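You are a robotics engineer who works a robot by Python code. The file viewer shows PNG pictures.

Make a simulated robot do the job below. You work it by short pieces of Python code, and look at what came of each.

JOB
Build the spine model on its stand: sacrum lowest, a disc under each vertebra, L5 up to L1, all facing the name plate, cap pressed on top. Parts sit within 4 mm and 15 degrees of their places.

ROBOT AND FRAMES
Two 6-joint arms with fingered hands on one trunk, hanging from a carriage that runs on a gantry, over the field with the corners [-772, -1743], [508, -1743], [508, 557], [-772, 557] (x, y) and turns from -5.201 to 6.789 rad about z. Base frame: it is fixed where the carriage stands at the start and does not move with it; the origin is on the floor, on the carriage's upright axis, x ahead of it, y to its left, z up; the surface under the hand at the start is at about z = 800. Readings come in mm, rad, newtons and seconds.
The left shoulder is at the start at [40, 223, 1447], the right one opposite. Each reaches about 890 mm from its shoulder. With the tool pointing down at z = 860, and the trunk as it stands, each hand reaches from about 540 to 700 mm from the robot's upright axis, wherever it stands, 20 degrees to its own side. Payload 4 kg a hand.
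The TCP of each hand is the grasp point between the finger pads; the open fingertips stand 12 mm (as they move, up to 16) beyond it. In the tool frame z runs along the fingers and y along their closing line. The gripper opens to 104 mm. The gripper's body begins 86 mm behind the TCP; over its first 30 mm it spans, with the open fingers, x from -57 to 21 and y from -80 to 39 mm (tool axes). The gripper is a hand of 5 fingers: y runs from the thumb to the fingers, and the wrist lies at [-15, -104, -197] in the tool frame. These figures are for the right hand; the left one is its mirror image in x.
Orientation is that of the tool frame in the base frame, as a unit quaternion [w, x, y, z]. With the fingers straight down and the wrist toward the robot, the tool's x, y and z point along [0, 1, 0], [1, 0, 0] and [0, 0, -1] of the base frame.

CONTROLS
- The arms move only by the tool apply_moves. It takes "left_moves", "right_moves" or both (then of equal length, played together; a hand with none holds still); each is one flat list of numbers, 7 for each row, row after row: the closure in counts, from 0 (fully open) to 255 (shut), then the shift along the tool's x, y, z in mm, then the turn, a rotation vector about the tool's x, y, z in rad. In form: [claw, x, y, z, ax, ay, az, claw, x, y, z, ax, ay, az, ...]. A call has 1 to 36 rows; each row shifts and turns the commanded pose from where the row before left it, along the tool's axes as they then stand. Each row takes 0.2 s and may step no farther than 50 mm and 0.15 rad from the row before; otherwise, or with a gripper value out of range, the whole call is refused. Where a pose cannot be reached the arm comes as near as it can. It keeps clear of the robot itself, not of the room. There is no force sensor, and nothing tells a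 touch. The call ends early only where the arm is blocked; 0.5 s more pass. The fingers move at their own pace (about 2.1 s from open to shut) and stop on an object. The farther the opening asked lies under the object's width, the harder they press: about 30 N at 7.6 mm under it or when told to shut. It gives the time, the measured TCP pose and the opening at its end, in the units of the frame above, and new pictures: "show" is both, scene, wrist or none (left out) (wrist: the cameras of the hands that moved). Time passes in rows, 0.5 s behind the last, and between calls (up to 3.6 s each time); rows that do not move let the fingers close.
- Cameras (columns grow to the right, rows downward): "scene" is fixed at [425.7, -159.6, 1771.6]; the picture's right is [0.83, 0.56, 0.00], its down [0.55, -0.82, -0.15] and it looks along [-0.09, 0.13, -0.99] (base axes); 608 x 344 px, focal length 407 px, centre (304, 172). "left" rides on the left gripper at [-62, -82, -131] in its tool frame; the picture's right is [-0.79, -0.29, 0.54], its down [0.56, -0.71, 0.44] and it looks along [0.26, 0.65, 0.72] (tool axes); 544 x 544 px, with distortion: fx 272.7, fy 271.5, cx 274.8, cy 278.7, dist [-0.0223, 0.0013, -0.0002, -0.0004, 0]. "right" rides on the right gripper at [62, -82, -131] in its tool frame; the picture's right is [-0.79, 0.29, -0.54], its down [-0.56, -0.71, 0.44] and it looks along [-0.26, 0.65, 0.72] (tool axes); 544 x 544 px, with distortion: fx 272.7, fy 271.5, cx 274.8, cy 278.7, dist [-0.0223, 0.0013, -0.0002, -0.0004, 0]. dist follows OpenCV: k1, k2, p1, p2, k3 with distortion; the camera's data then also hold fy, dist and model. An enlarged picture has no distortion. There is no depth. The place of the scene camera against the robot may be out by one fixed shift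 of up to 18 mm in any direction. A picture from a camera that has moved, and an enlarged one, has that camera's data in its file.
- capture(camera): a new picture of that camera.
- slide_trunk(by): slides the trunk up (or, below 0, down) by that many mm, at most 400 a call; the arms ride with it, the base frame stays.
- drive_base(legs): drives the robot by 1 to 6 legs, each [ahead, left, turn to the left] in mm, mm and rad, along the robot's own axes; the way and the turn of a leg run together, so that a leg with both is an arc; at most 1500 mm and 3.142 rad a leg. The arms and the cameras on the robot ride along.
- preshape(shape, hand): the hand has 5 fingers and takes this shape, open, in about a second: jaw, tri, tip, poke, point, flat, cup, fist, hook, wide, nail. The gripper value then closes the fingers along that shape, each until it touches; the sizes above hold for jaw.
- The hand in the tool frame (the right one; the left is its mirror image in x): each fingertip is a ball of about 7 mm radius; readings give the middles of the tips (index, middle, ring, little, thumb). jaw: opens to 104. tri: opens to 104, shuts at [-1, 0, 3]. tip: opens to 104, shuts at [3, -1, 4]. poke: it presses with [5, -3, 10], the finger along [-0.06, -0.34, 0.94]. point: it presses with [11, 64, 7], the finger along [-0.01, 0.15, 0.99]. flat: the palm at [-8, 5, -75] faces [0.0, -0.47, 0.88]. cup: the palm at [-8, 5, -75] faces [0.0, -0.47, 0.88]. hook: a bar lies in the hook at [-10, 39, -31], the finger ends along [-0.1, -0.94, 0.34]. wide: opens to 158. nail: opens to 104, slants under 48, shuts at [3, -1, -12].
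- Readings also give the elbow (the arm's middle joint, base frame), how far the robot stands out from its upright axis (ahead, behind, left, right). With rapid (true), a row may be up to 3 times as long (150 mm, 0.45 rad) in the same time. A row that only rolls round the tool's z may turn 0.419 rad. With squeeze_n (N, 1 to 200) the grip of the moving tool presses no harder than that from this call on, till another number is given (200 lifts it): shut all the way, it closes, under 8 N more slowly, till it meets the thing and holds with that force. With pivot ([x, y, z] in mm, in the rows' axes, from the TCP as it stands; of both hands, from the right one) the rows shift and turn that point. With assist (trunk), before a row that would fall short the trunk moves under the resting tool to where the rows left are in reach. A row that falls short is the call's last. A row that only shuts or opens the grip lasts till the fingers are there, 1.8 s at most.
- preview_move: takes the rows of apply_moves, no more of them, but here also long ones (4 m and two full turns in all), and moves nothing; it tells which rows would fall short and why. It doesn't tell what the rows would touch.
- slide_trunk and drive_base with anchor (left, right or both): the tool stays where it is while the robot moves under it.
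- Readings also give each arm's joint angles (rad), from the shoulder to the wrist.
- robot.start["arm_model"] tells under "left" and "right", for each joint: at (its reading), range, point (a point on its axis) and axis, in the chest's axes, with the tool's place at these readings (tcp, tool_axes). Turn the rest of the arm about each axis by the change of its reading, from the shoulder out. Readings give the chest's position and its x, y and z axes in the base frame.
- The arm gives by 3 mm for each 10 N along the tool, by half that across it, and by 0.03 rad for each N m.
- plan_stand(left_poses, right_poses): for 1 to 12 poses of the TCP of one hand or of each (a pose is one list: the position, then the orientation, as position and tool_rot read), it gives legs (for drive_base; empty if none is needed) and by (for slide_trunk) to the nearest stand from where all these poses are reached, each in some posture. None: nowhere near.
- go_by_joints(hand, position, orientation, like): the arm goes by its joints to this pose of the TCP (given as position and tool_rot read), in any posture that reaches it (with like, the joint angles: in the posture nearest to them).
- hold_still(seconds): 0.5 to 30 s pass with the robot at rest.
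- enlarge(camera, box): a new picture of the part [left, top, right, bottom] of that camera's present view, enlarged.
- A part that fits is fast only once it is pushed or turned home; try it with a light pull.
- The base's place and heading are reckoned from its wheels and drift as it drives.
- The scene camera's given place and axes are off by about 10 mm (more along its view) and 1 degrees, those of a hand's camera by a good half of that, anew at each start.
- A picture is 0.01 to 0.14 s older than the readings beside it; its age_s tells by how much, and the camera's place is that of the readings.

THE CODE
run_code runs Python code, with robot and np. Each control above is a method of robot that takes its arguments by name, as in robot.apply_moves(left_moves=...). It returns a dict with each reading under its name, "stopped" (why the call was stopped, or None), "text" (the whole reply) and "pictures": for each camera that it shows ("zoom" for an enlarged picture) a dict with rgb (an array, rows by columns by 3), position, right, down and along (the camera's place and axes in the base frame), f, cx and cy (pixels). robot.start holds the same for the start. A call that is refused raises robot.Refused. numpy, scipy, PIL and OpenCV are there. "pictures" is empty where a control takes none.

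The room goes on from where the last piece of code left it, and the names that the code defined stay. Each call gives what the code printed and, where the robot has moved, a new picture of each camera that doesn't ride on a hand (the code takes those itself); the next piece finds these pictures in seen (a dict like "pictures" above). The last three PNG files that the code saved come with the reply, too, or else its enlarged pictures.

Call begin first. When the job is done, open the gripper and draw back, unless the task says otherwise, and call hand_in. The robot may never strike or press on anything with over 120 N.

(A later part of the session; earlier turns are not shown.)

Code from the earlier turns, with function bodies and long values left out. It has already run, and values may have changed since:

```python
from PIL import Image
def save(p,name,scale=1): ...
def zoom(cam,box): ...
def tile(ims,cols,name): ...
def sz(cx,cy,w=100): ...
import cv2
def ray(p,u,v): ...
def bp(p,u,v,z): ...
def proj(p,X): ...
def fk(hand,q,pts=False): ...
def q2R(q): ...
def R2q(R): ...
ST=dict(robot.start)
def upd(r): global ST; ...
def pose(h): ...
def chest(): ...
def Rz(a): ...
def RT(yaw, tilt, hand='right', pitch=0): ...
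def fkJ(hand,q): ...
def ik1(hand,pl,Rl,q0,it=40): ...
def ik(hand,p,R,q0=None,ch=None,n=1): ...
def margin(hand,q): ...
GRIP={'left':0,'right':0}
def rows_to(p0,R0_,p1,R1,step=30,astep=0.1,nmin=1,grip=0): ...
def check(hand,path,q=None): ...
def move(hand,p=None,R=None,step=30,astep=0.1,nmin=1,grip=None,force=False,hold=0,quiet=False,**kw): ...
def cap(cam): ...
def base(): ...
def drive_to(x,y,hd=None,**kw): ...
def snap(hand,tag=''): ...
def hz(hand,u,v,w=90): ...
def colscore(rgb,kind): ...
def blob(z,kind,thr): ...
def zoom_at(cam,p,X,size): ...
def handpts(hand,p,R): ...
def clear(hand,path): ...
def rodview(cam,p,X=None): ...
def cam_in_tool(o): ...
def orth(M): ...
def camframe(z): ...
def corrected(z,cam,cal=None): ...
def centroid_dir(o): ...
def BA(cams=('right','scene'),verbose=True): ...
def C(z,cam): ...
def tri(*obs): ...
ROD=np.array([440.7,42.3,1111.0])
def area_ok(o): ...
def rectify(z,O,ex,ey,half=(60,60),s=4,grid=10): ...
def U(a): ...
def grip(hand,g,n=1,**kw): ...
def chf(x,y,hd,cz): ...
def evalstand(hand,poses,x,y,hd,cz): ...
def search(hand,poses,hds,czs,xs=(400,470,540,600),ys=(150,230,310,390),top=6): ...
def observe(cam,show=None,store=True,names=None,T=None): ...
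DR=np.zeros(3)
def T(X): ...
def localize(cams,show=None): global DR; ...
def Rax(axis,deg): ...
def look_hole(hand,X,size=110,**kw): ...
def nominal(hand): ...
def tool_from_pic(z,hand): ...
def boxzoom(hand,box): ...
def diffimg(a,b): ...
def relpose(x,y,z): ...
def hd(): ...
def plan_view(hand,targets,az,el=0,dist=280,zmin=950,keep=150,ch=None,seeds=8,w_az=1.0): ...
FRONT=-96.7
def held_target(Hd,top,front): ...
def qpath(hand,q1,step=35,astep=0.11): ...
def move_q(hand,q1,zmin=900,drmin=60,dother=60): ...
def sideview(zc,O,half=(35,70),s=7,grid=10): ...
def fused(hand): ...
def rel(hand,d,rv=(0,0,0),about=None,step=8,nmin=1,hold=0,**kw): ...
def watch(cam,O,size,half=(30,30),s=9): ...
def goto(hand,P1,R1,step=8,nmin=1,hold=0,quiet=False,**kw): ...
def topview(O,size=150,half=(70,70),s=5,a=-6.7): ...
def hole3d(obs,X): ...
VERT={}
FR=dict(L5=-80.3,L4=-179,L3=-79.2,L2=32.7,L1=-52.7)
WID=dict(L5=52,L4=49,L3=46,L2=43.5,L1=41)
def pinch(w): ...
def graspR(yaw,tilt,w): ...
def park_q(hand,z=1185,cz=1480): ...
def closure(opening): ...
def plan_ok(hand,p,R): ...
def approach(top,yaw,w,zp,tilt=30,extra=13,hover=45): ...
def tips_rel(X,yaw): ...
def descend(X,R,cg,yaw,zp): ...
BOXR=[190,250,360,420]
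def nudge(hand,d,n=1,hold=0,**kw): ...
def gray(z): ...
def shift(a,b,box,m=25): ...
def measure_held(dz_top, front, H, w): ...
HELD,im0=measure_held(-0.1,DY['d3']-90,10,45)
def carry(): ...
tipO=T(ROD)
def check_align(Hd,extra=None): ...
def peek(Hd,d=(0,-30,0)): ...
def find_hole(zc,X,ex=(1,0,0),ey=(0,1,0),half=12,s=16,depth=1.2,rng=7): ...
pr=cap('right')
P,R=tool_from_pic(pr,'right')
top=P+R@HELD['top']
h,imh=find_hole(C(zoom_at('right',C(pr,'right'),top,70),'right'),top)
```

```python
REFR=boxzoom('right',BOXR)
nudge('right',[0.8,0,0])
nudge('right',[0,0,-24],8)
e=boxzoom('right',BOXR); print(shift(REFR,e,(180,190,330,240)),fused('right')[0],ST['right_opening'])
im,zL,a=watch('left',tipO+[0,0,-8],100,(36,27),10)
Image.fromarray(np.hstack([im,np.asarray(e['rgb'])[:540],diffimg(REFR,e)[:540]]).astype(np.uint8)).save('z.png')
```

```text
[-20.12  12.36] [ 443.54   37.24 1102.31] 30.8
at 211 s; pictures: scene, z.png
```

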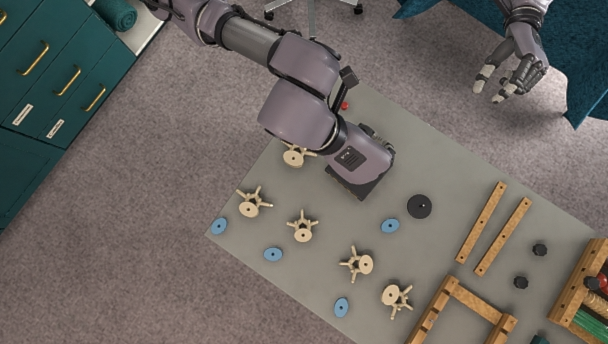

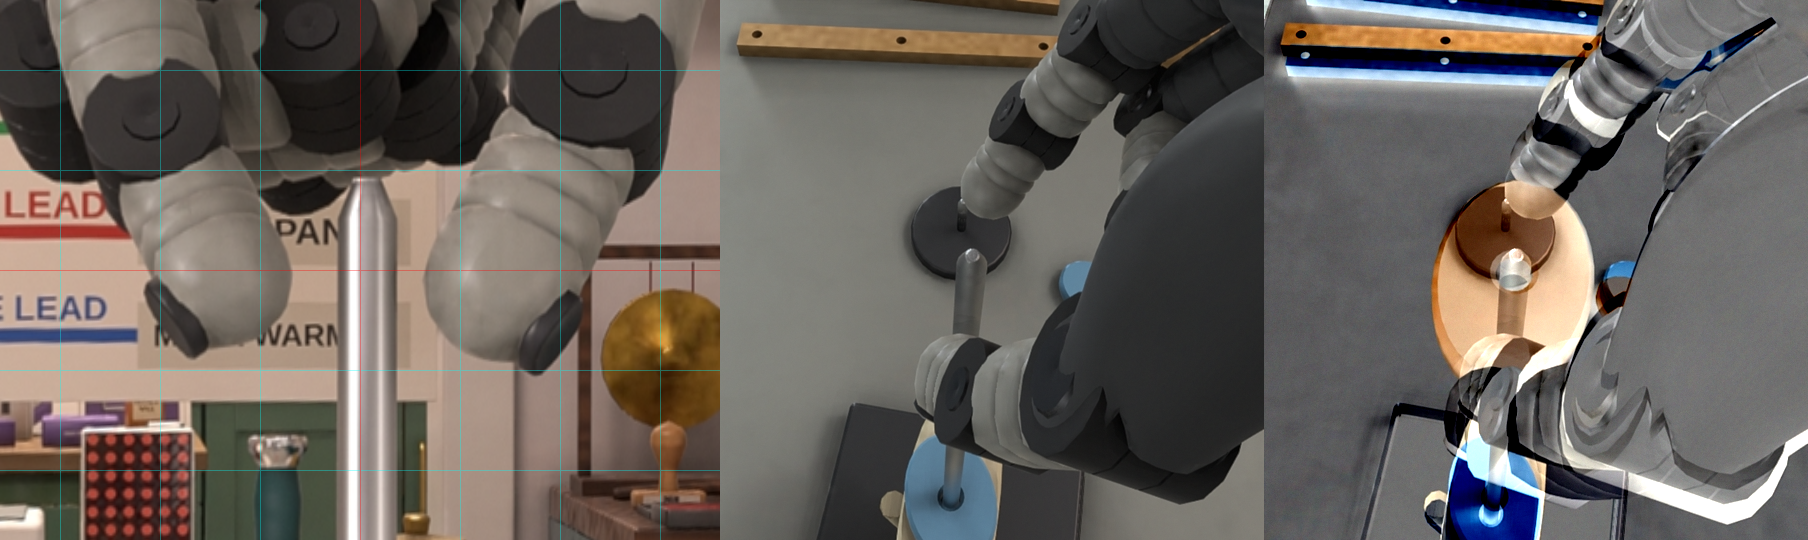

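```python
grip('right',closure(65),2)
nudge('right',[0,-70,40],4)
move('right',[470,-150,1180],quiet=True)
im1,zS=topview([441.1,41.9,925],half=(55,55))
im,zL,a=watch('left',tipO+[0,0,-200],140,(55,55),5)
tile([im1,im],2,'z.png')
```

```text
at 215 s; pictures: scene, z.png
```

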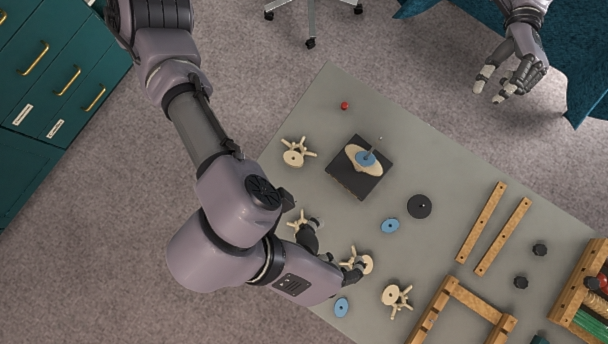

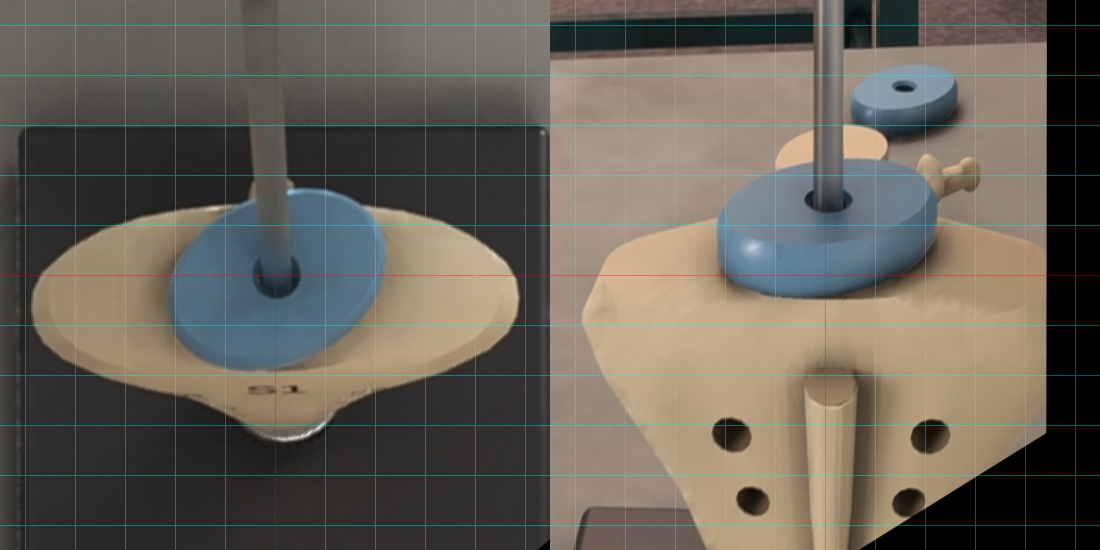

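```python
Rg,cg=graspR(-5,30,32)
move('right',[400,-70,1150],Rg,quiet=True)
ims=[]
for shp in ('tip','nail'):
    upd(robot.preshape(shape=shp,hand='right'))
    for w in (45,32,24):
        grip('right',closure(w),3,squeeze_n=10); upd(robot.hold_still(seconds=0.6))
        P,R=fused('right'); ft=np.array(ST['right_fingertips'])[[0,4]]; print(shp,w,ST['right_opening'],ft.tolist())
        c=P+R@ft.mean(0)
        p=cap('left'); z=C(zoom_at('left',C(p,'left'),c,100),'left'); ims.append(rectify(z,c+[0,0,10],U(175),[0,0,1],(42,25),7,5))
tile(ims,3,'z.png')
```

```text
tip 45 45.9 [[8.3, 29.4, 4.6], [0.4, -30.8, 3.2]]
tip 32 32.2 [[8.2, 22.2, 3.5], [-0.1, -24.4, 3.0]]
tip 24 23.3 [[7.0, 18.4, 4.0], [-0.5, -20.4, 2.2]]
nail 45 43.1 [[9.2, 28.8, -10.6], [1.9, -30.4, -13.0]]
nail 32 32.9 [[8.0, 22.3, -12.6], [0.2, -24.5, -13.4]]
nail 24 23.1 [[8.6, 18.8, -11.7], [-0.7, -20.0, -12.5]]
at 232 s; pictures: scene, z.png
```

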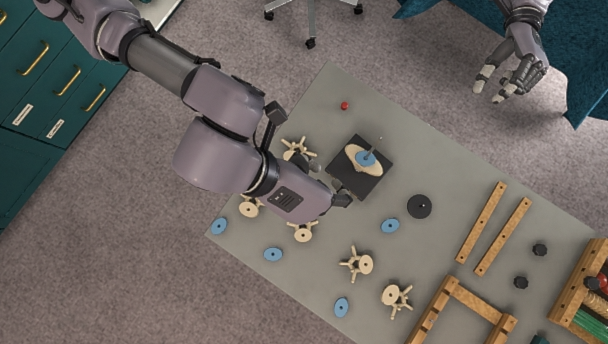

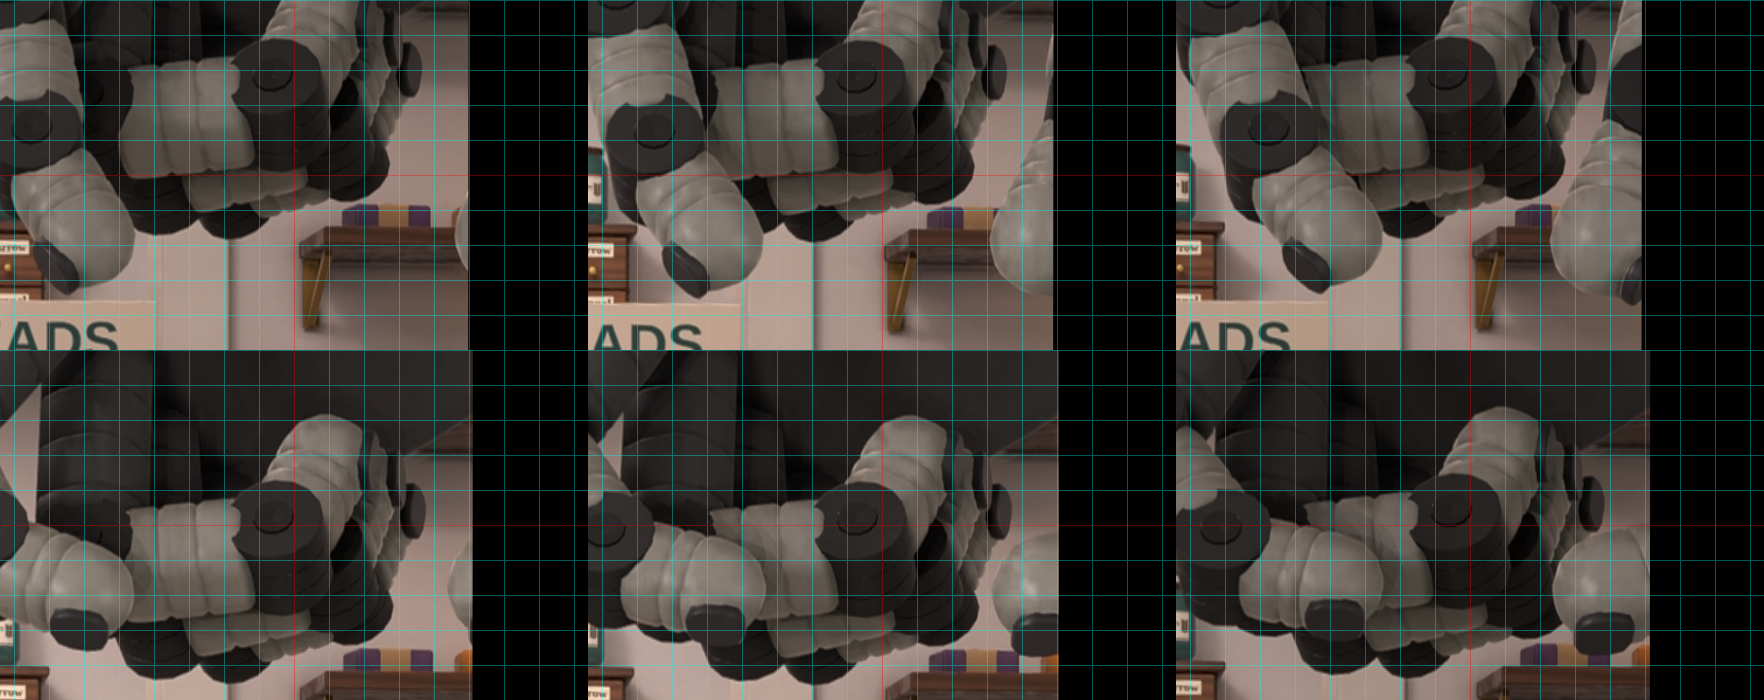

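```python
upd(robot.preshape(shape='tip',hand='right'))
RODO=np.array([440.7,41.4,1111.])
def disc_yaw(zc,X):
    im=rectify(zc,X-[0,0,3],[1,0,0],[0,1,0],(35,35),8,0); sc=colscore(im,'blue'); m=(sc>0.08).astype(np.uint8)
    m=cv2.morphologyEx(m,cv2.MORPH_CLOSE,np.ones((3,3)))
    pts=cv2.convexHull(cv2.findNonZero(m)); mm=np.zeros_like(m); cv2.fillConvexPoly(mm,pts,1); M=cv2.moments(mm,True)
    return -np.degrees(0.5*np.arctan2(2*M['mu11'],M['mu20']-M['mu02'])),np.array([M['m10']/M['m00']/8-35,35-M['m01']/M['m00']/8])
y0,c0=disc_yaw(zS,np.array([441.1,41.9,925])); print(y0,c0)
Rg,cg=graspR(y0,30,45); GRIP['right']=closure(60)
tg=np.array([RODO[0],RODO[1],923.8])-Rg@cg
back=U(y0-90)
print(plan_ok('right',tg+back*80+[0,0,40],Rg))
move('right',tg+back*90+[0,0,150],Rg,quiet=True)
move('right',tg+back*80+[0,0,30],Rg,quiet=True)
goto('right',tg+[0,0,22],Rg,step=15)
goto('right',tg+[0,0,4],Rg,step=6)
im,zL,a=watch('left',RODO+[0,0,-186],120,(45,27),10); e=boxzoom('right',BOXR)
print(tips_rel(RODO,y0))
Image.fromarray(np.hstack([im,np.asarray(e['rgb'])[:540]]).astype(np.uint8)).save('z.png')
```

```text
22.55610245124674 [0.46 0.27]
((False, array([ 0.68,  0.42,  0.  ,  0.7 ,  1.09, -1.35, -0.72]), (array([473.31, -37.58, 964.75]), np.float64(22.0816005969586))), (956, 81))
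Traceback (most recent call last):
  File "code61", line 15, in <module>
    move('right',tg+back*80+[0,0,30],Rg,quiet=True)
    ~~~~^^^^^^^^^^^^^^^^^^^^^^^^^^^^^^^^^^^^^^^^^^^
  File "code7", line 25, in move
    if not ok and not force: raise Exception(f'unreachable {q} {info}')
                             ^^^^^^^^^^^^^^^^^^^^^^^^^^^^^^^^^^^^^^^^^^
Exception: unreachable [ 0.86  0.42  0.    0.4   1.06 -1.32 -0.86] (array([473.87, -39.49, 979.  ]), np.float64(22.237626911045968))
at 235 s; pictures: scene
```

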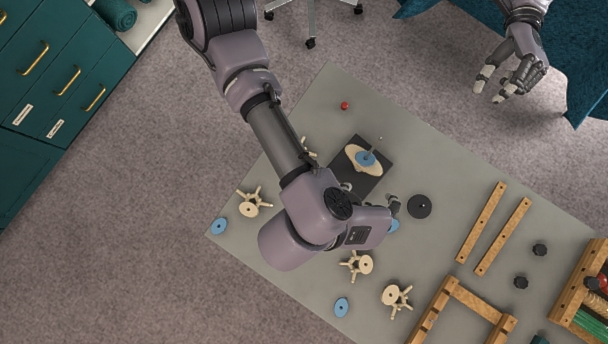

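```python
print(pose('right')[0],pose('left')[0])
upd(robot.slide_trunk(by=-40))
print(ik('right',tg,Rg),ik('right',tg+[0,0,100],Rg))
move('right',tg+[0,0,100],Rg,step=15)
goto('right',tg+[0,0,22],Rg,step=15)
goto('right',tg+[0,0,4],Rg,step=6)
im,zL,a=watch('left',RODO+[0,0,-186],120,(45,27),10); e=boxzoom('right',BOXR)
print(tips_rel(RODO,y0))
Image.fromarray(np.hstack([im,np.asarray(e['rgb'])[:540]]).astype(np.uint8)).save('z.png')
```

```text
[ 476.1  -47.1 1076. ] [ 560.4  237.8 1071.8]
(array([ 0.45,  0.38,  0.  ,  1.08,  1.07, -1.32, -0.52]), np.float64(0.05090532633863373)) (array([ 0.41,  0.46,  0.  ,  1.43,  1.11, -1.48, -0.24]), np.float64(0.02486765217776401))
right at [ 442.9   36.9 1025.5] err [0.27 0.6  0.75] rot err [ 0.29 -0.45 -0.26] open 60.3 (np.float64(0.5), np.float64(0.11))
right [440.98  36.98 946.44] err [-1.65  0.69 -0.3 ] rot [0.27 0.08 0.23] open 60.3
right [443.57  36.57 930.34] err [0.95 0.27 1.59] rot [-0.06  0.54  0.07] open 60.3
[[ 37.81  -0.35 129.08]
 [-37.02   1.42 129.77]]
at 240 s; pictures: scene, z.png
```

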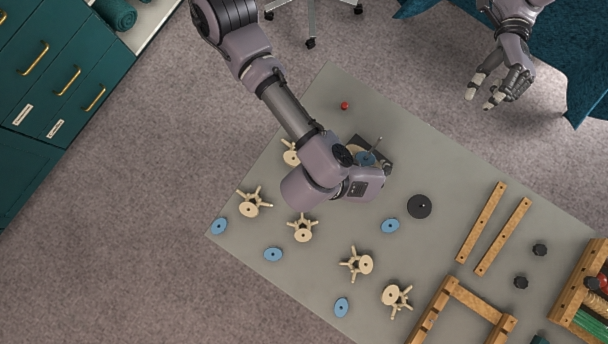

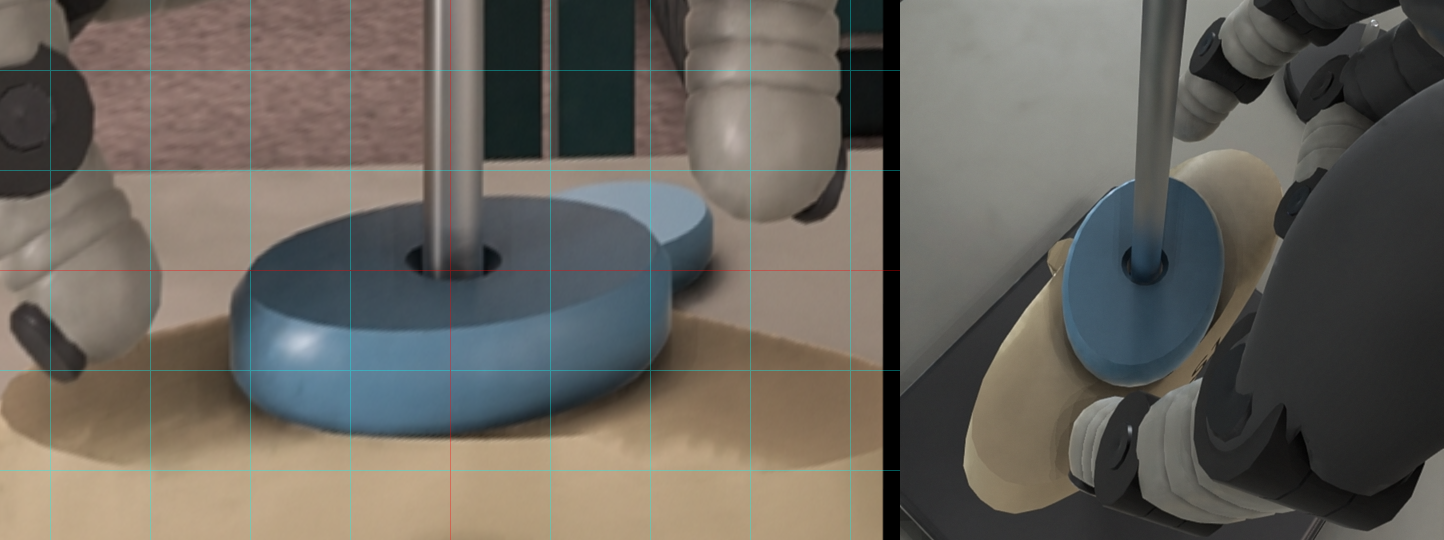

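```python
nudge('right',[-0.3,-0.3,-6],3)
a0=boxzoom('right',BOXR)
grip('right',closure(50),2)
grip('right',255,3,squeeze_n=3)
print(ST['right_opening'],ST['right_fingertips'][0],ST['right_fingertips'][4])
nudge('right',[0,0,1.5],1,hold=2)
print(ST['right_opening'],fused('right')[0])
im,zL,a=watch('left',RODO+[0,0,-186],120,(45,27),10); e=boxzoom('right',BOXR)
Image.fromarray(np.hstack([im,np.asarray(e['rgb'])[:540]]).astype(np.uint8)).save('z.png')
```

```text
41.2 [8.0, 26.5, 3.9] [-0.6, -29.4, 2.3]
40.7 [442.14  35.47 924.77]
at 245 s; pictures: scene, z.png
```

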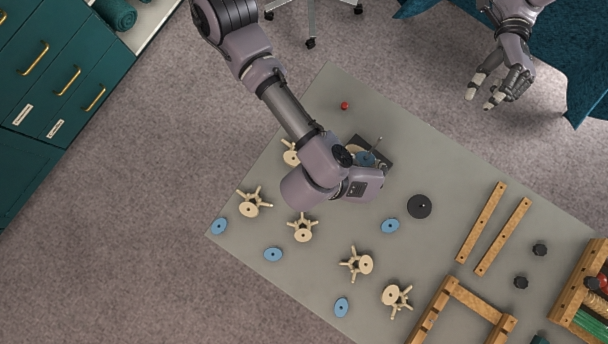

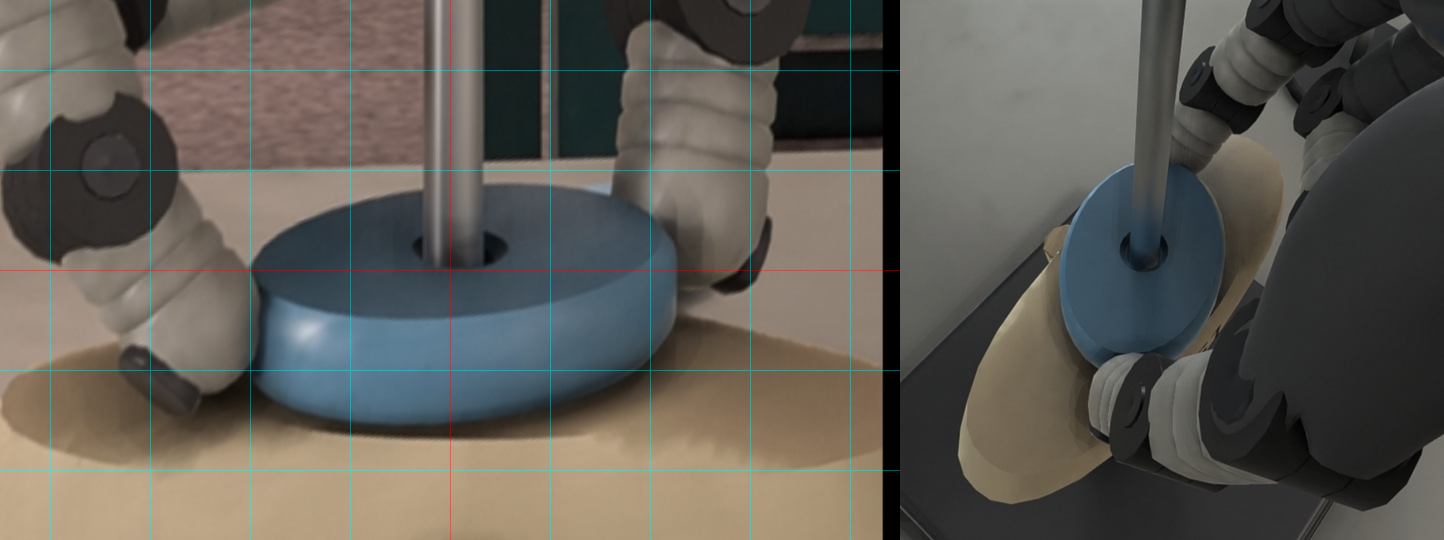

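```python
nudge('right',[0,0,1.5])
rel('right',[0,0,0],(0,0,-29.2),about=RODO,nmin=12)
im,zL,a=watch('left',RODO+[0,0,-186],120,(45,27),10); e=boxzoom('right',BOXR)
Image.fromarray(np.hstack([im,np.asarray(e['rgb'])[:540]]).astype(np.uint8)).save('z.png')
```

```text
right [440.68  35.33 925.12] moved [-2.24 -0.56 -0.54] rot [  0.01   0.01 -29.11] open 40.5
at 248 s; pictures: scene, z.png
```

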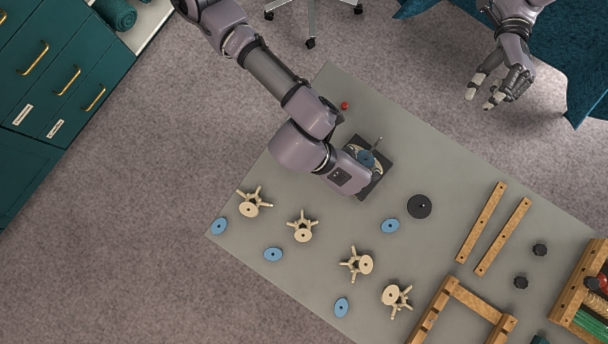

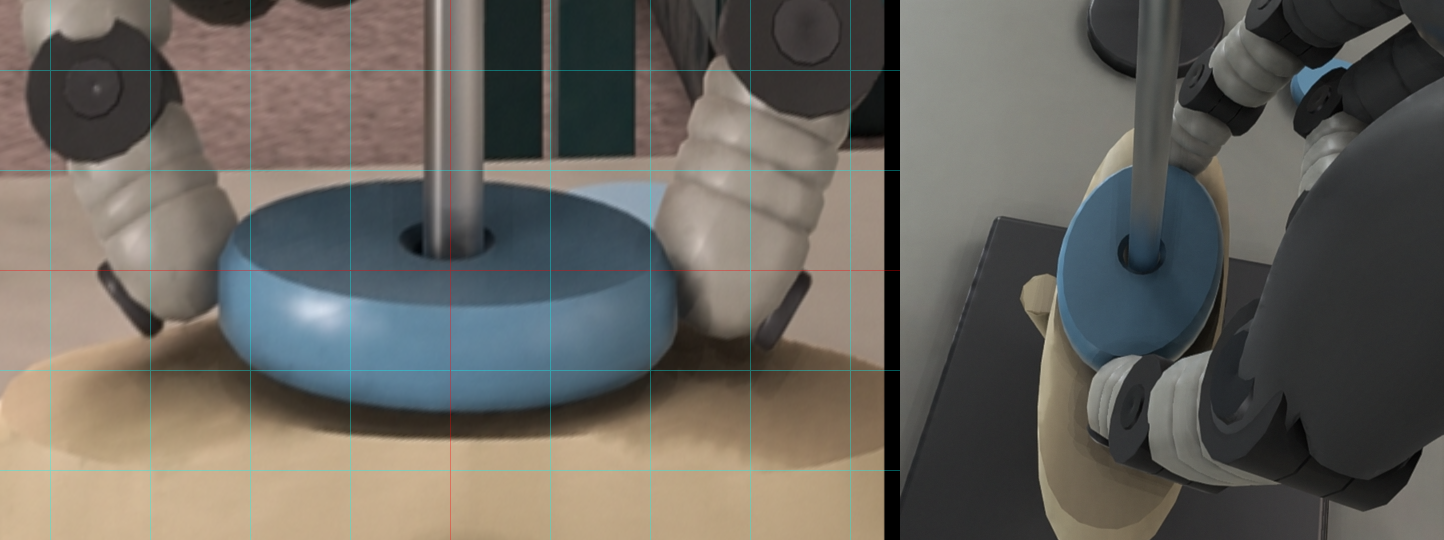

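```python
def rview(O,yaw,size=110,half=(54,54),s=5):
    p=cap('right'); zc=C(zoom_at('right',C(p,'right'),O,size),'right'); return rectify(zc,O,U(yaw),U(yaw+90),half,s),zc
def ell_yaw(zc,X,a,b,y0,dz=0,rng=20,mask=None):
    # fit heading and centre of an elliptical top outline by edge support
    s=8; im=rectify(zc,np.array(X)+[0,0,dz],[1,0,0],[0,1,0],(35,35),s,0); g=np.log(cv2.GaussianBlur(im.astype(np.float32),(0,0),1.5)+12)
    gx=cv2.Sobel(g,cv2.CV_32F,1,0); gy=cv2.Sobel(g,cv2.CV_32F,0,1); t=np.linspace(0,2*np.pi,120,endpoint=False); best=(-1,)
    for y in np.arange(y0-rng,y0+rng,0.5):
        Rm=Rz(y)[:2,:2]; nn=np.c_[np.cos(t)/a,np.sin(t)/b]@Rm.T; nn/=np.linalg.norm(nn,axis=1)[:,None]
        for da in (-0.5,0,0.5):
          P=np.c_[(a+da)*np.cos(t),(b+da)*np.sin(t)]@Rm.T
          for dx in (-.6,-.3,0,.3,.6):
            for dy in (-.6,-.3,0,.3,.6):
                u=np.round((P[:,0]+dx+35)*s).astype(int); w=np.round((35-P[:,1]-dy)*s).astype(int)
                sc=np.sqrt(np.linalg.norm(gx[w,u]*nn[:,:1]-gy[w,u]*nn[:,1:],axis=1)).sum()
                if sc>best[0]: best=(round(float(sc),1),float(y),da,dx,dy)
    return best
im,zc=rview(np.array([440.7,41.4,927.8]),-6.7)
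nudge('right',[0,0,-2],1)
grip('right',closure(60),2)
P,R=pose('right'); move('right',P+[0,0,120],step=20,quiet=True); move('right',P+U(-96.7)*90+[0,0,200],step=25,quiet=True)
move('right',[470,-150,1150],quiet=True)
im1,zS=topview([441.1,41.9,925],half=(54,54)); print(disc_yaw(zS,np.array([441.1,41.9,925])))
tile([im,im1],2,'z.png')
```

```text
(np.float64(-13.816945698123144), array([1.13, 0.38]))
at 254 s; pictures: scene, z.png
```

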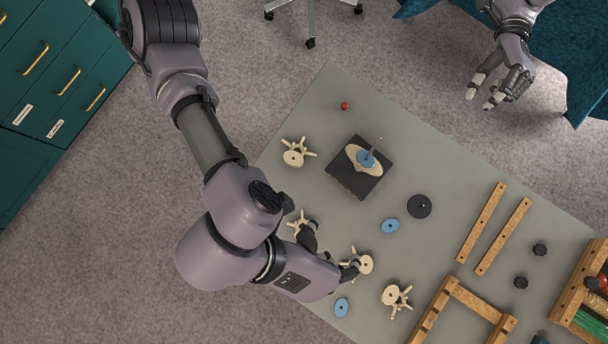

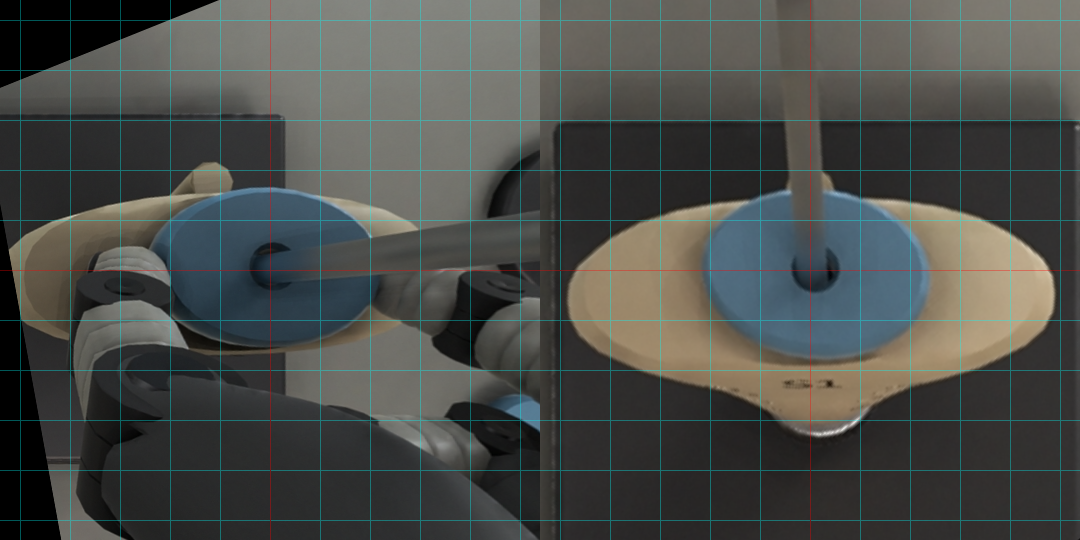

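```python
def regrip_on_rod(y0,zp,w=45,off=1.2,force=3):
    Rg,cg=graspR(y0,30,w); GRIP['right']=closure(w+14)
    tg=np.array([RODO[0],RODO[1],zp])-Rg@cg+U(y0+90)*off; back=U(y0-90)
    move('right',tg+back*80+[0,0,140],Rg,quiet=True)
    move('right',tg+[0,0,100],Rg,step=15,quiet=True)
    goto('right',tg+[0,0,20],Rg,step=15,quiet=True)
    goto('right',tg+[0,0,4],Rg,step=6,quiet=True)
    P,R=fused('right'); d=tg-P; print('resid',d); nudge('right',d,2)
    grip('right',closure(w+5),2); grip('right',255,3,squeeze_n=force)
    print(ST['right_opening'],fused('right')[0])
regrip_on_rod(-13.8,923.6)
nudge('right',[0,0,2],1)
im0,zc=rview(np.array([440.7,41.4,927]),-6.7)
rel('right',[0,0,0],(0,0,7),about=RODO,nmin=4)
im,zc=rview(np.array([440.7,41.4,927]),-6.7)
tile([im0,im],2,'z.png')
```

```text
resid [ 0.83 -0.02 -3.78]
42.0 [439.52  37.28 926.38]
right [439.86  37.64 927.53] moved [ 0.59 -0.17 -0.09] rot [-0.09 -0.16  7.33] open 41.0
at 265 s; pictures: scene, z.png
```

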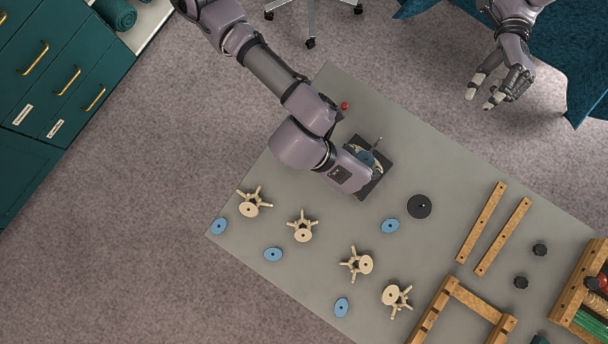

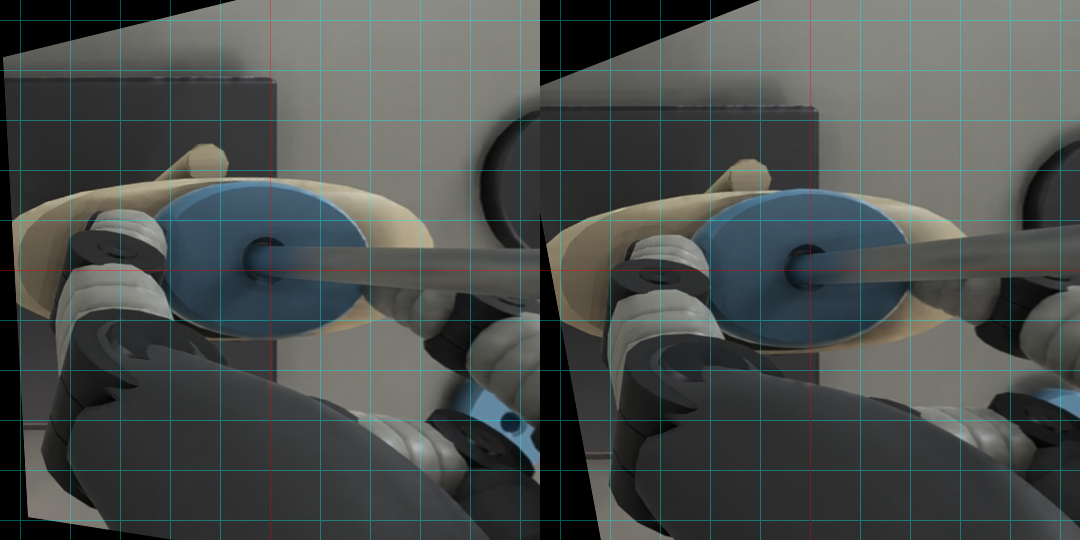

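```python
def withdraw(opening):
    grip('right',closure(opening),2)
    P,R=pose('right'); b=np.cross(R[:,1],[0,0,1]); b[2]=0; b/=np.linalg.norm(b)
    move('right',P+b*45+[0,0,45],step=12,quiet=True)
    P2=P+b*110; move('right',[P2[0],P2[1],min(max(P[2]+120,1120),1185)],step=30,quiet=True)
nudge('right',[0,0,-1.5],1)
withdraw(60)
move('right',[470,-150,1150],quiet=True)
im1,zS=topview([441.1,41.9,925],half=(54,54)); print(disc_yaw(zS,np.array([441.1,41.9,925])))
save({'rgb':im1},'z.png')
for n in ('L5','L3','L1','L4','L2'):
    print(n); Rg=RT(FR[n]+90,30); h0=FR[n]+90
    o=search('right',[(VERT[n]+[0,0,zz],Rg) for zz in (-10,120)],[round(h0+d) for d in(-60,-45,-30,-15,0,15)],(1480,),top=3)
```

```text
(np.float64(-3.565226804815073), array([0.85, 0.34]))
L5
(np.float64(0.7), -73, 313, -5, 1480, 400, 310, array([-0.18,  0.55,  0.  ,  1.73,  1.19, -0.98, -0.21]))
(np.float64(0.69), -149, 205, 10, 1480, 400, 310, array([-0.29,  0.5 ,  0.  ,  1.83,  0.94, -0.81,  0.11]))
(np.float64(0.64), 2, 322, -20, 1480, 400, 230, array([-0.07,  0.34,  0.  ,  1.73,  1.06, -1.26, -0.37]))
L3
(np.float64(0.7), -97, 145, -4, 1480, 400, 310, array([-0.18,  0.56,  0.  ,  1.73,  1.19, -0.98, -0.21]))
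(np.float64(0.68), -171, 35, 11, 1480, 400, 310, array([-0.29,  0.5 ,  0.  ,  1.83,  0.94, -0.81,  0.11]))
(np.float64(0.64), -23, 155, -19, 1480, 400, 230, array([-0.07,  0.34,  0.  ,  1.73,  1.06, -1.27, -0.37]))
L1
(np.float64(0.69), -66, -32, 22, 1480, 400, 310, array([-0.18,  0.56,  0.  ,  1.72,  1.19, -0.99, -0.22]))
(np.float64(0.69), -85, -163, 37, 1480, 400, 310, array([-0.28,  0.51,  0.  ,  1.83,  0.95, -0.82,  0.1 ]))
(np.float64(0.64), -4, 10, 7, 1480, 400, 230, array([-0.06,  0.34,  0.  ,  1.72,  1.06, -1.27, -0.38]))
L4
L2
(np.float64(0.7), 408, -619, 108, 1480, 400, 310, array([-0.18,  0.55,  0.  ,  1.73,  1.19, -0.98, -0.21]))
(np.float64(0.64), 370, -555, 93, 1480, 400, 230, array([-0.07,  0.34,  0.  ,  1.73,  1.06, -1.26, -0.37]))
(np.float64(0.63), 470, -691, 123, 1480, 400, 390, array([-0.28,  0.72,  0.  ,  1.68,  1.27, -0.72, -0.04]))
at 272 s; pictures: scene, z.png
```

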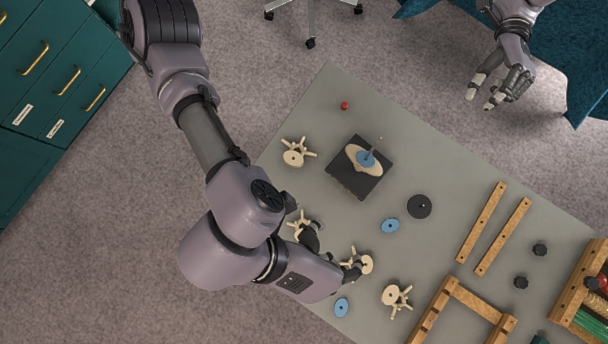

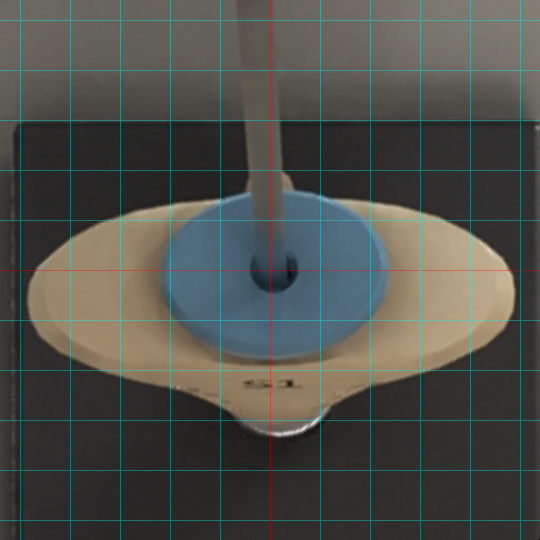

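```python
def triR(yaw,w,tilt=30):
    tp=np.array([[8.3,w/2+6.5,4.3],[-9.7,w/2+6.5,4.0],[0,-(w/2+7.5),2.8]])
    R=RT(yaw,tilt); hts=(tp@R.T)[:,2]; ang=np.degrees((hts[2]-hts[:2].mean())/(w+14))
    R=Rax(U(yaw-90),ang)@R
    return R,(tp[:2].mean(0)+tp[2])/2,tp
Rg,cg,tp=triR(FR['L5']+90,48); print(tp@Rg.T)
def vapproach(n,zp=814.0,extra=16,hover=45):
    yaw=FR[n]+90+DR[2]; w=WID[n]-3
    R,cg,tp=triR(yaw,w); X=T(VERT[n]); X[2]=826
    GRIP['right']=closure(WID[n]+extra)
    tg=np.array([X[0],X[1],zp])-R@cg
    pl=plan_ok('right',tg+[0,0,120],R); print(pl,ik('right',tg,R,q0=pl[0][1])); assert pl[0][0] and pl[1][1]>40
    move('right',tg+[0,0,120],R,step=40,squeeze_n=10,quiet=True)
    move('right',tg+[0,0,hover],R,step=20,quiet=True)
    h,p,zc,im=look_hole('right',X,130); print('hole',h,'vs predicted',X,'open',ST['right_opening'])
    Image.fromarray(np.hstack([rectify(zc,h[0],U(yaw),U(yaw+90),(54,54),5),np.asarray(p['rgb'])[:540]]).astype(np.uint8)).save('z.png')
    return h[0],R,cg,yaw
upd(robot.preshape(shape='tri',hand='right')); GRIP['right']=0
move('right',[330,-110,1120],RT(5,30),quiet=True)
X,Rg,cg,yaw=vapproach('L5')
```

```text
[[ 28.47  14.34   1.17]
 [ 31.33  -1.14  -7.56]
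 [-31.22  -3.92  -3.2 ]]
((True, array([-0.08,  0.8 ,  0.  ,  1.5 ,  1.58, -1.05, -0.48]), (np.float64(0.9), np.float64(0.07))), (925, 92)) (array([ 0.19,  0.56,  0.  ,  0.9 ,  1.51, -1.11, -0.93]), np.float64(0.0015334231777685765))
hole (array([297.59, -32.14, 826.  ]), 29.0) vs predicted [298.78 -30.02 826.  ] open 66.9
at 278 s; pictures: scene, z.png
```

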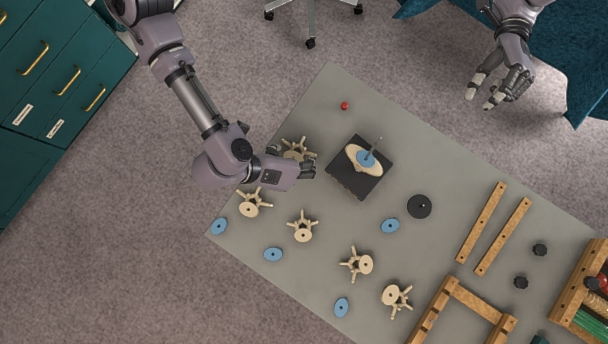

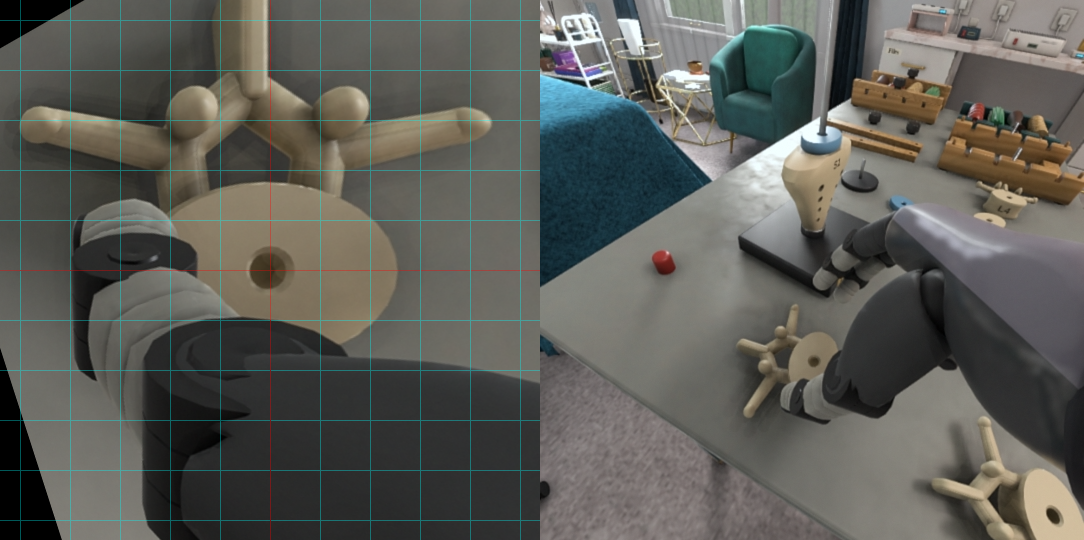

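```python
def vdescend(X,R,cg,yaw,zp=814.3,off=1.0):
    tg=np.array([X[0],X[1],zp])-R@cg+U(yaw+90)*off
    goto('right',tg+[0,0,15],R,step=12,quiet=True)
    goto('right',tg+[0,0,4],R,step=4,quiet=True)
    h,p,zc,im=look_hole('right',X,130); Pp,Rp=tool_from_pic(p,'right'); P,_=fused('right')
    # re-measure with the fused height, all relative to this one picture
    h,im=find_hole(zc,[h[0][0],h[0][1],X[2]+Pp[2]-P[2]])
    d=(h[0]-Rp@cg+U(yaw+90)*off)-Pp; d[2]=tg[2]-P[2]; print('final nudge',d,h)
    assert np.abs(d[:2]).max()<4
    nudge('right',d,2)
    im,zc=rview(X,yaw,130); print(fused('right')[0],tg)
    return im
im=vdescend(X,Rg,cg,yaw)
a0=boxzoom('right',BOXR)
Image.fromarray(np.hstack([im,np.asarray(a0['rgb'])[:540]]).astype(np.uint8)).save('z.png')
```

```text
final nudge [ 1.26  1.22 -3.64] (array([297.53, -30.89, 825.63]), 28.3)
[297.73 -29.95 817.46] [298.08 -32.5  817.5 ]
at 281 s; pictures: scene, z.png
```

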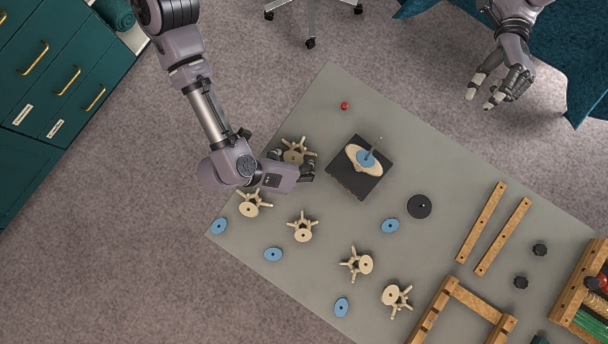

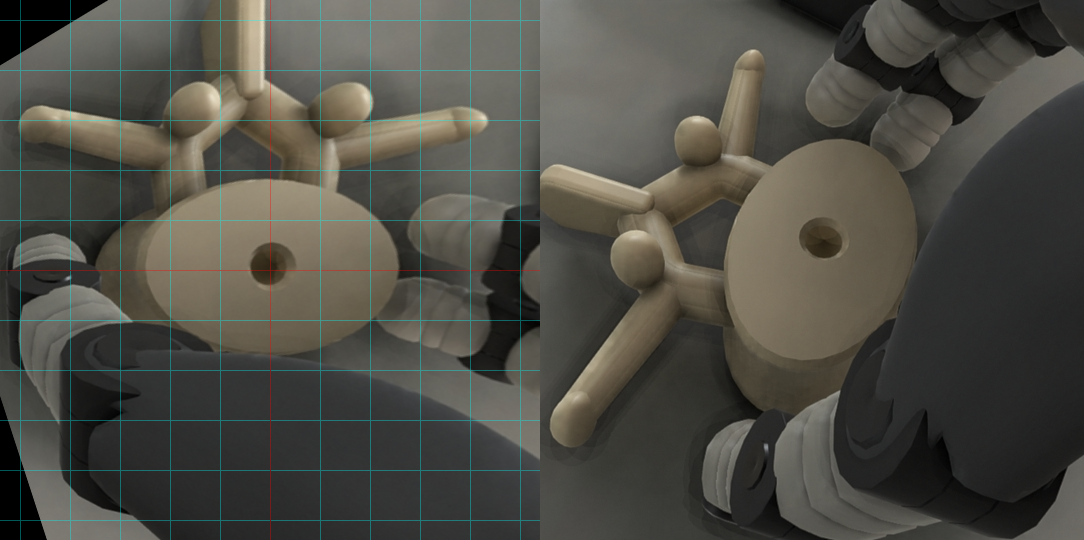

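```python
BOXV=[150,220,360,430]
a0=boxzoom('right',BOXV)
grip('right',closure(WID['L5']+3),2); grip('right',255,3,squeeze_n=8)
b0=boxzoom('right',BOXV); Pg,_=fused('right'); print(Pg,ST['right_opening'],ST['right_fingertips'])
nudge('right',[0,0,12],4,hold=3)
c0=boxzoom('right',BOXV); print(fused('right')[0],ST['right_opening'],ST['right_fingertips'])
tile([a0['rgb'],b0['rgb'],c0['rgb'],diffimg(a0,b0),diffimg(b0,c0)],3,'z.png')
```

```text
[297.98 -30.1  817.68] 45.8 [[7.2, 29.7, 3.9], [-10.1, 29.9, 4.1], [-25.5, -6.9, -62.4], [-42.1, -10.5, -67.3], [0.1, -30.4, 2.2]]
[297.89 -30.32 829.86] 45.8 [[7.2, 29.7, 3.9], [-10.1, 29.9, 4.1], [-27.0, -4.7, -66.7], [-43.0, -6.5, -71.1], [0.1, -30.4, 2.2]]
at 285 s; pictures: scene, z.png
```

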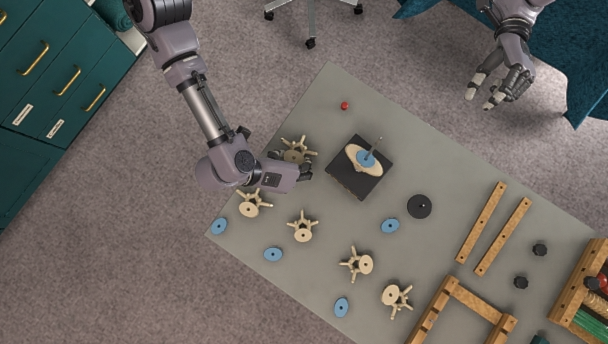

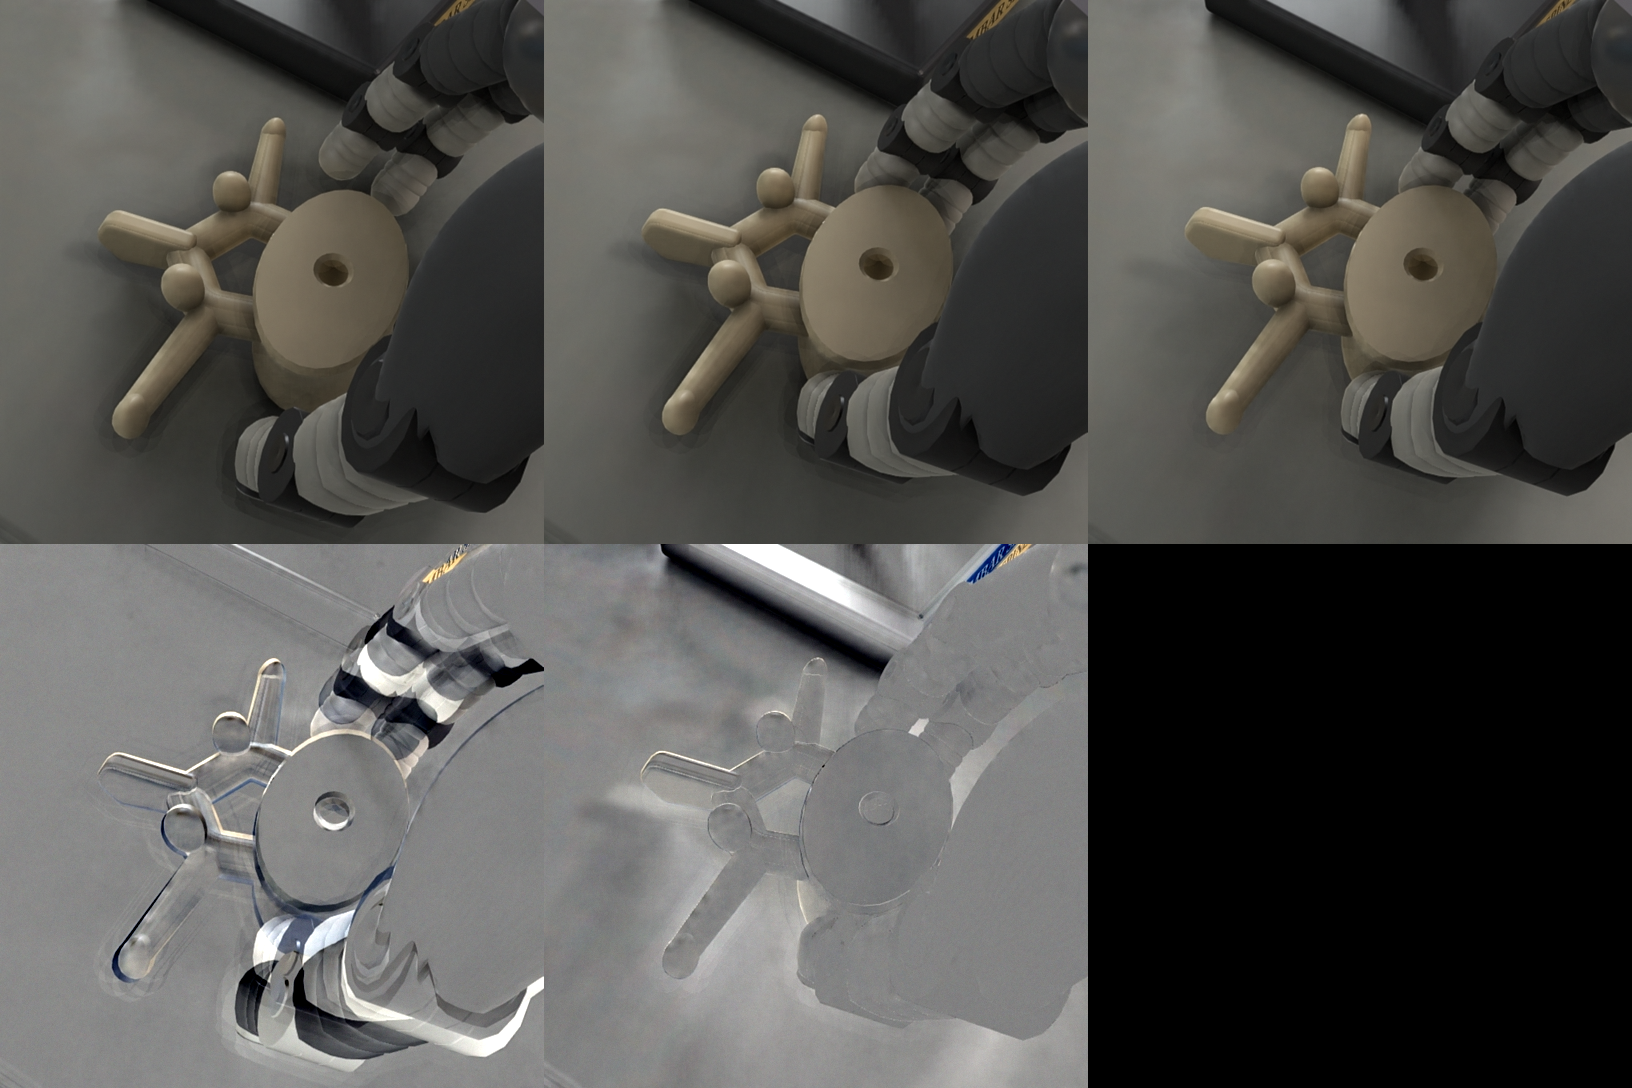

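```python
def measure_held(dz_top,front,H,cg,size=130):
    p=cap('right'); P,R=tool_from_pic(p,'right'); X=P+R@cg; X[2]=P[2]+dz_top
    zc=C(zoom_at('right',C(p,'right'),X,size),'right'); h,im=find_hole(zc,X)
    Hd=dict(top=R.T@(h[0]-P),up=R.T@np.array([0,0,1.]),front=R.T@U(front),H=H)
    print('held',Hd,'score',h[1]); return Hd,rectify(zc,h[0],U(front+90),U(front+180),(54,54),5)
HELD,im0=measure_held(826-Pg[2],yaw-90,26,cg)
REFV=boxzoom('right',BOXV)
tipO=RODO.copy()
pt,Rt_=held_target(HELD,tipO+[0,0,26+20],FRONT)
P,R=pose('right')
move('right',[P[0],P[1],930],step=25,quiet=True)
w1=pt+[-20,-110,15]; print(plan_ok('right',w1,Rt_))
move('right',w1,Rt_,step=30,quiet=True)
move('right',pt+[0,0,10],Rt_,step=25,quiet=True)
goto('right',pt,Rt_,step=5)
def side(O,half=(55,30),s=8):
    im,zL,a=watch('left',O,max(half)*2.6,half,s); return im
imL=side(tipO+[0,0,22])
h=check_align(HELD)
tile([imL,im0],2,'z.png')
```

```text
held {'top': array([ 3.59,  1.72, -7.5 ]), 'up': array([ 0.5 ,  0.02, -0.87]), 'front': array([-0.87,  0.  , -0.5 ]), 'H': 26} score 28.1
((True, array([ 0.27,  0.94,  0.  ,  1.73,  1.37, -1.19,  0.25]), (np.float64(0.78), np.float64(0.1))), (944, 73))
right [ 442.01   42.05 1149.53] err [ 2.79 -0.15  0.85] rot [-0.02  0.32 -0.11] open 45.3
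left image right dir -185 | right image right dir -89 | hole (array([ 443.09,   40.8 , 1158.77]), 43.0) rod [ 440.7   41.4 1111. ] bottom gap 21.8
at 291 s; pictures: scene, al.png, z.png
```

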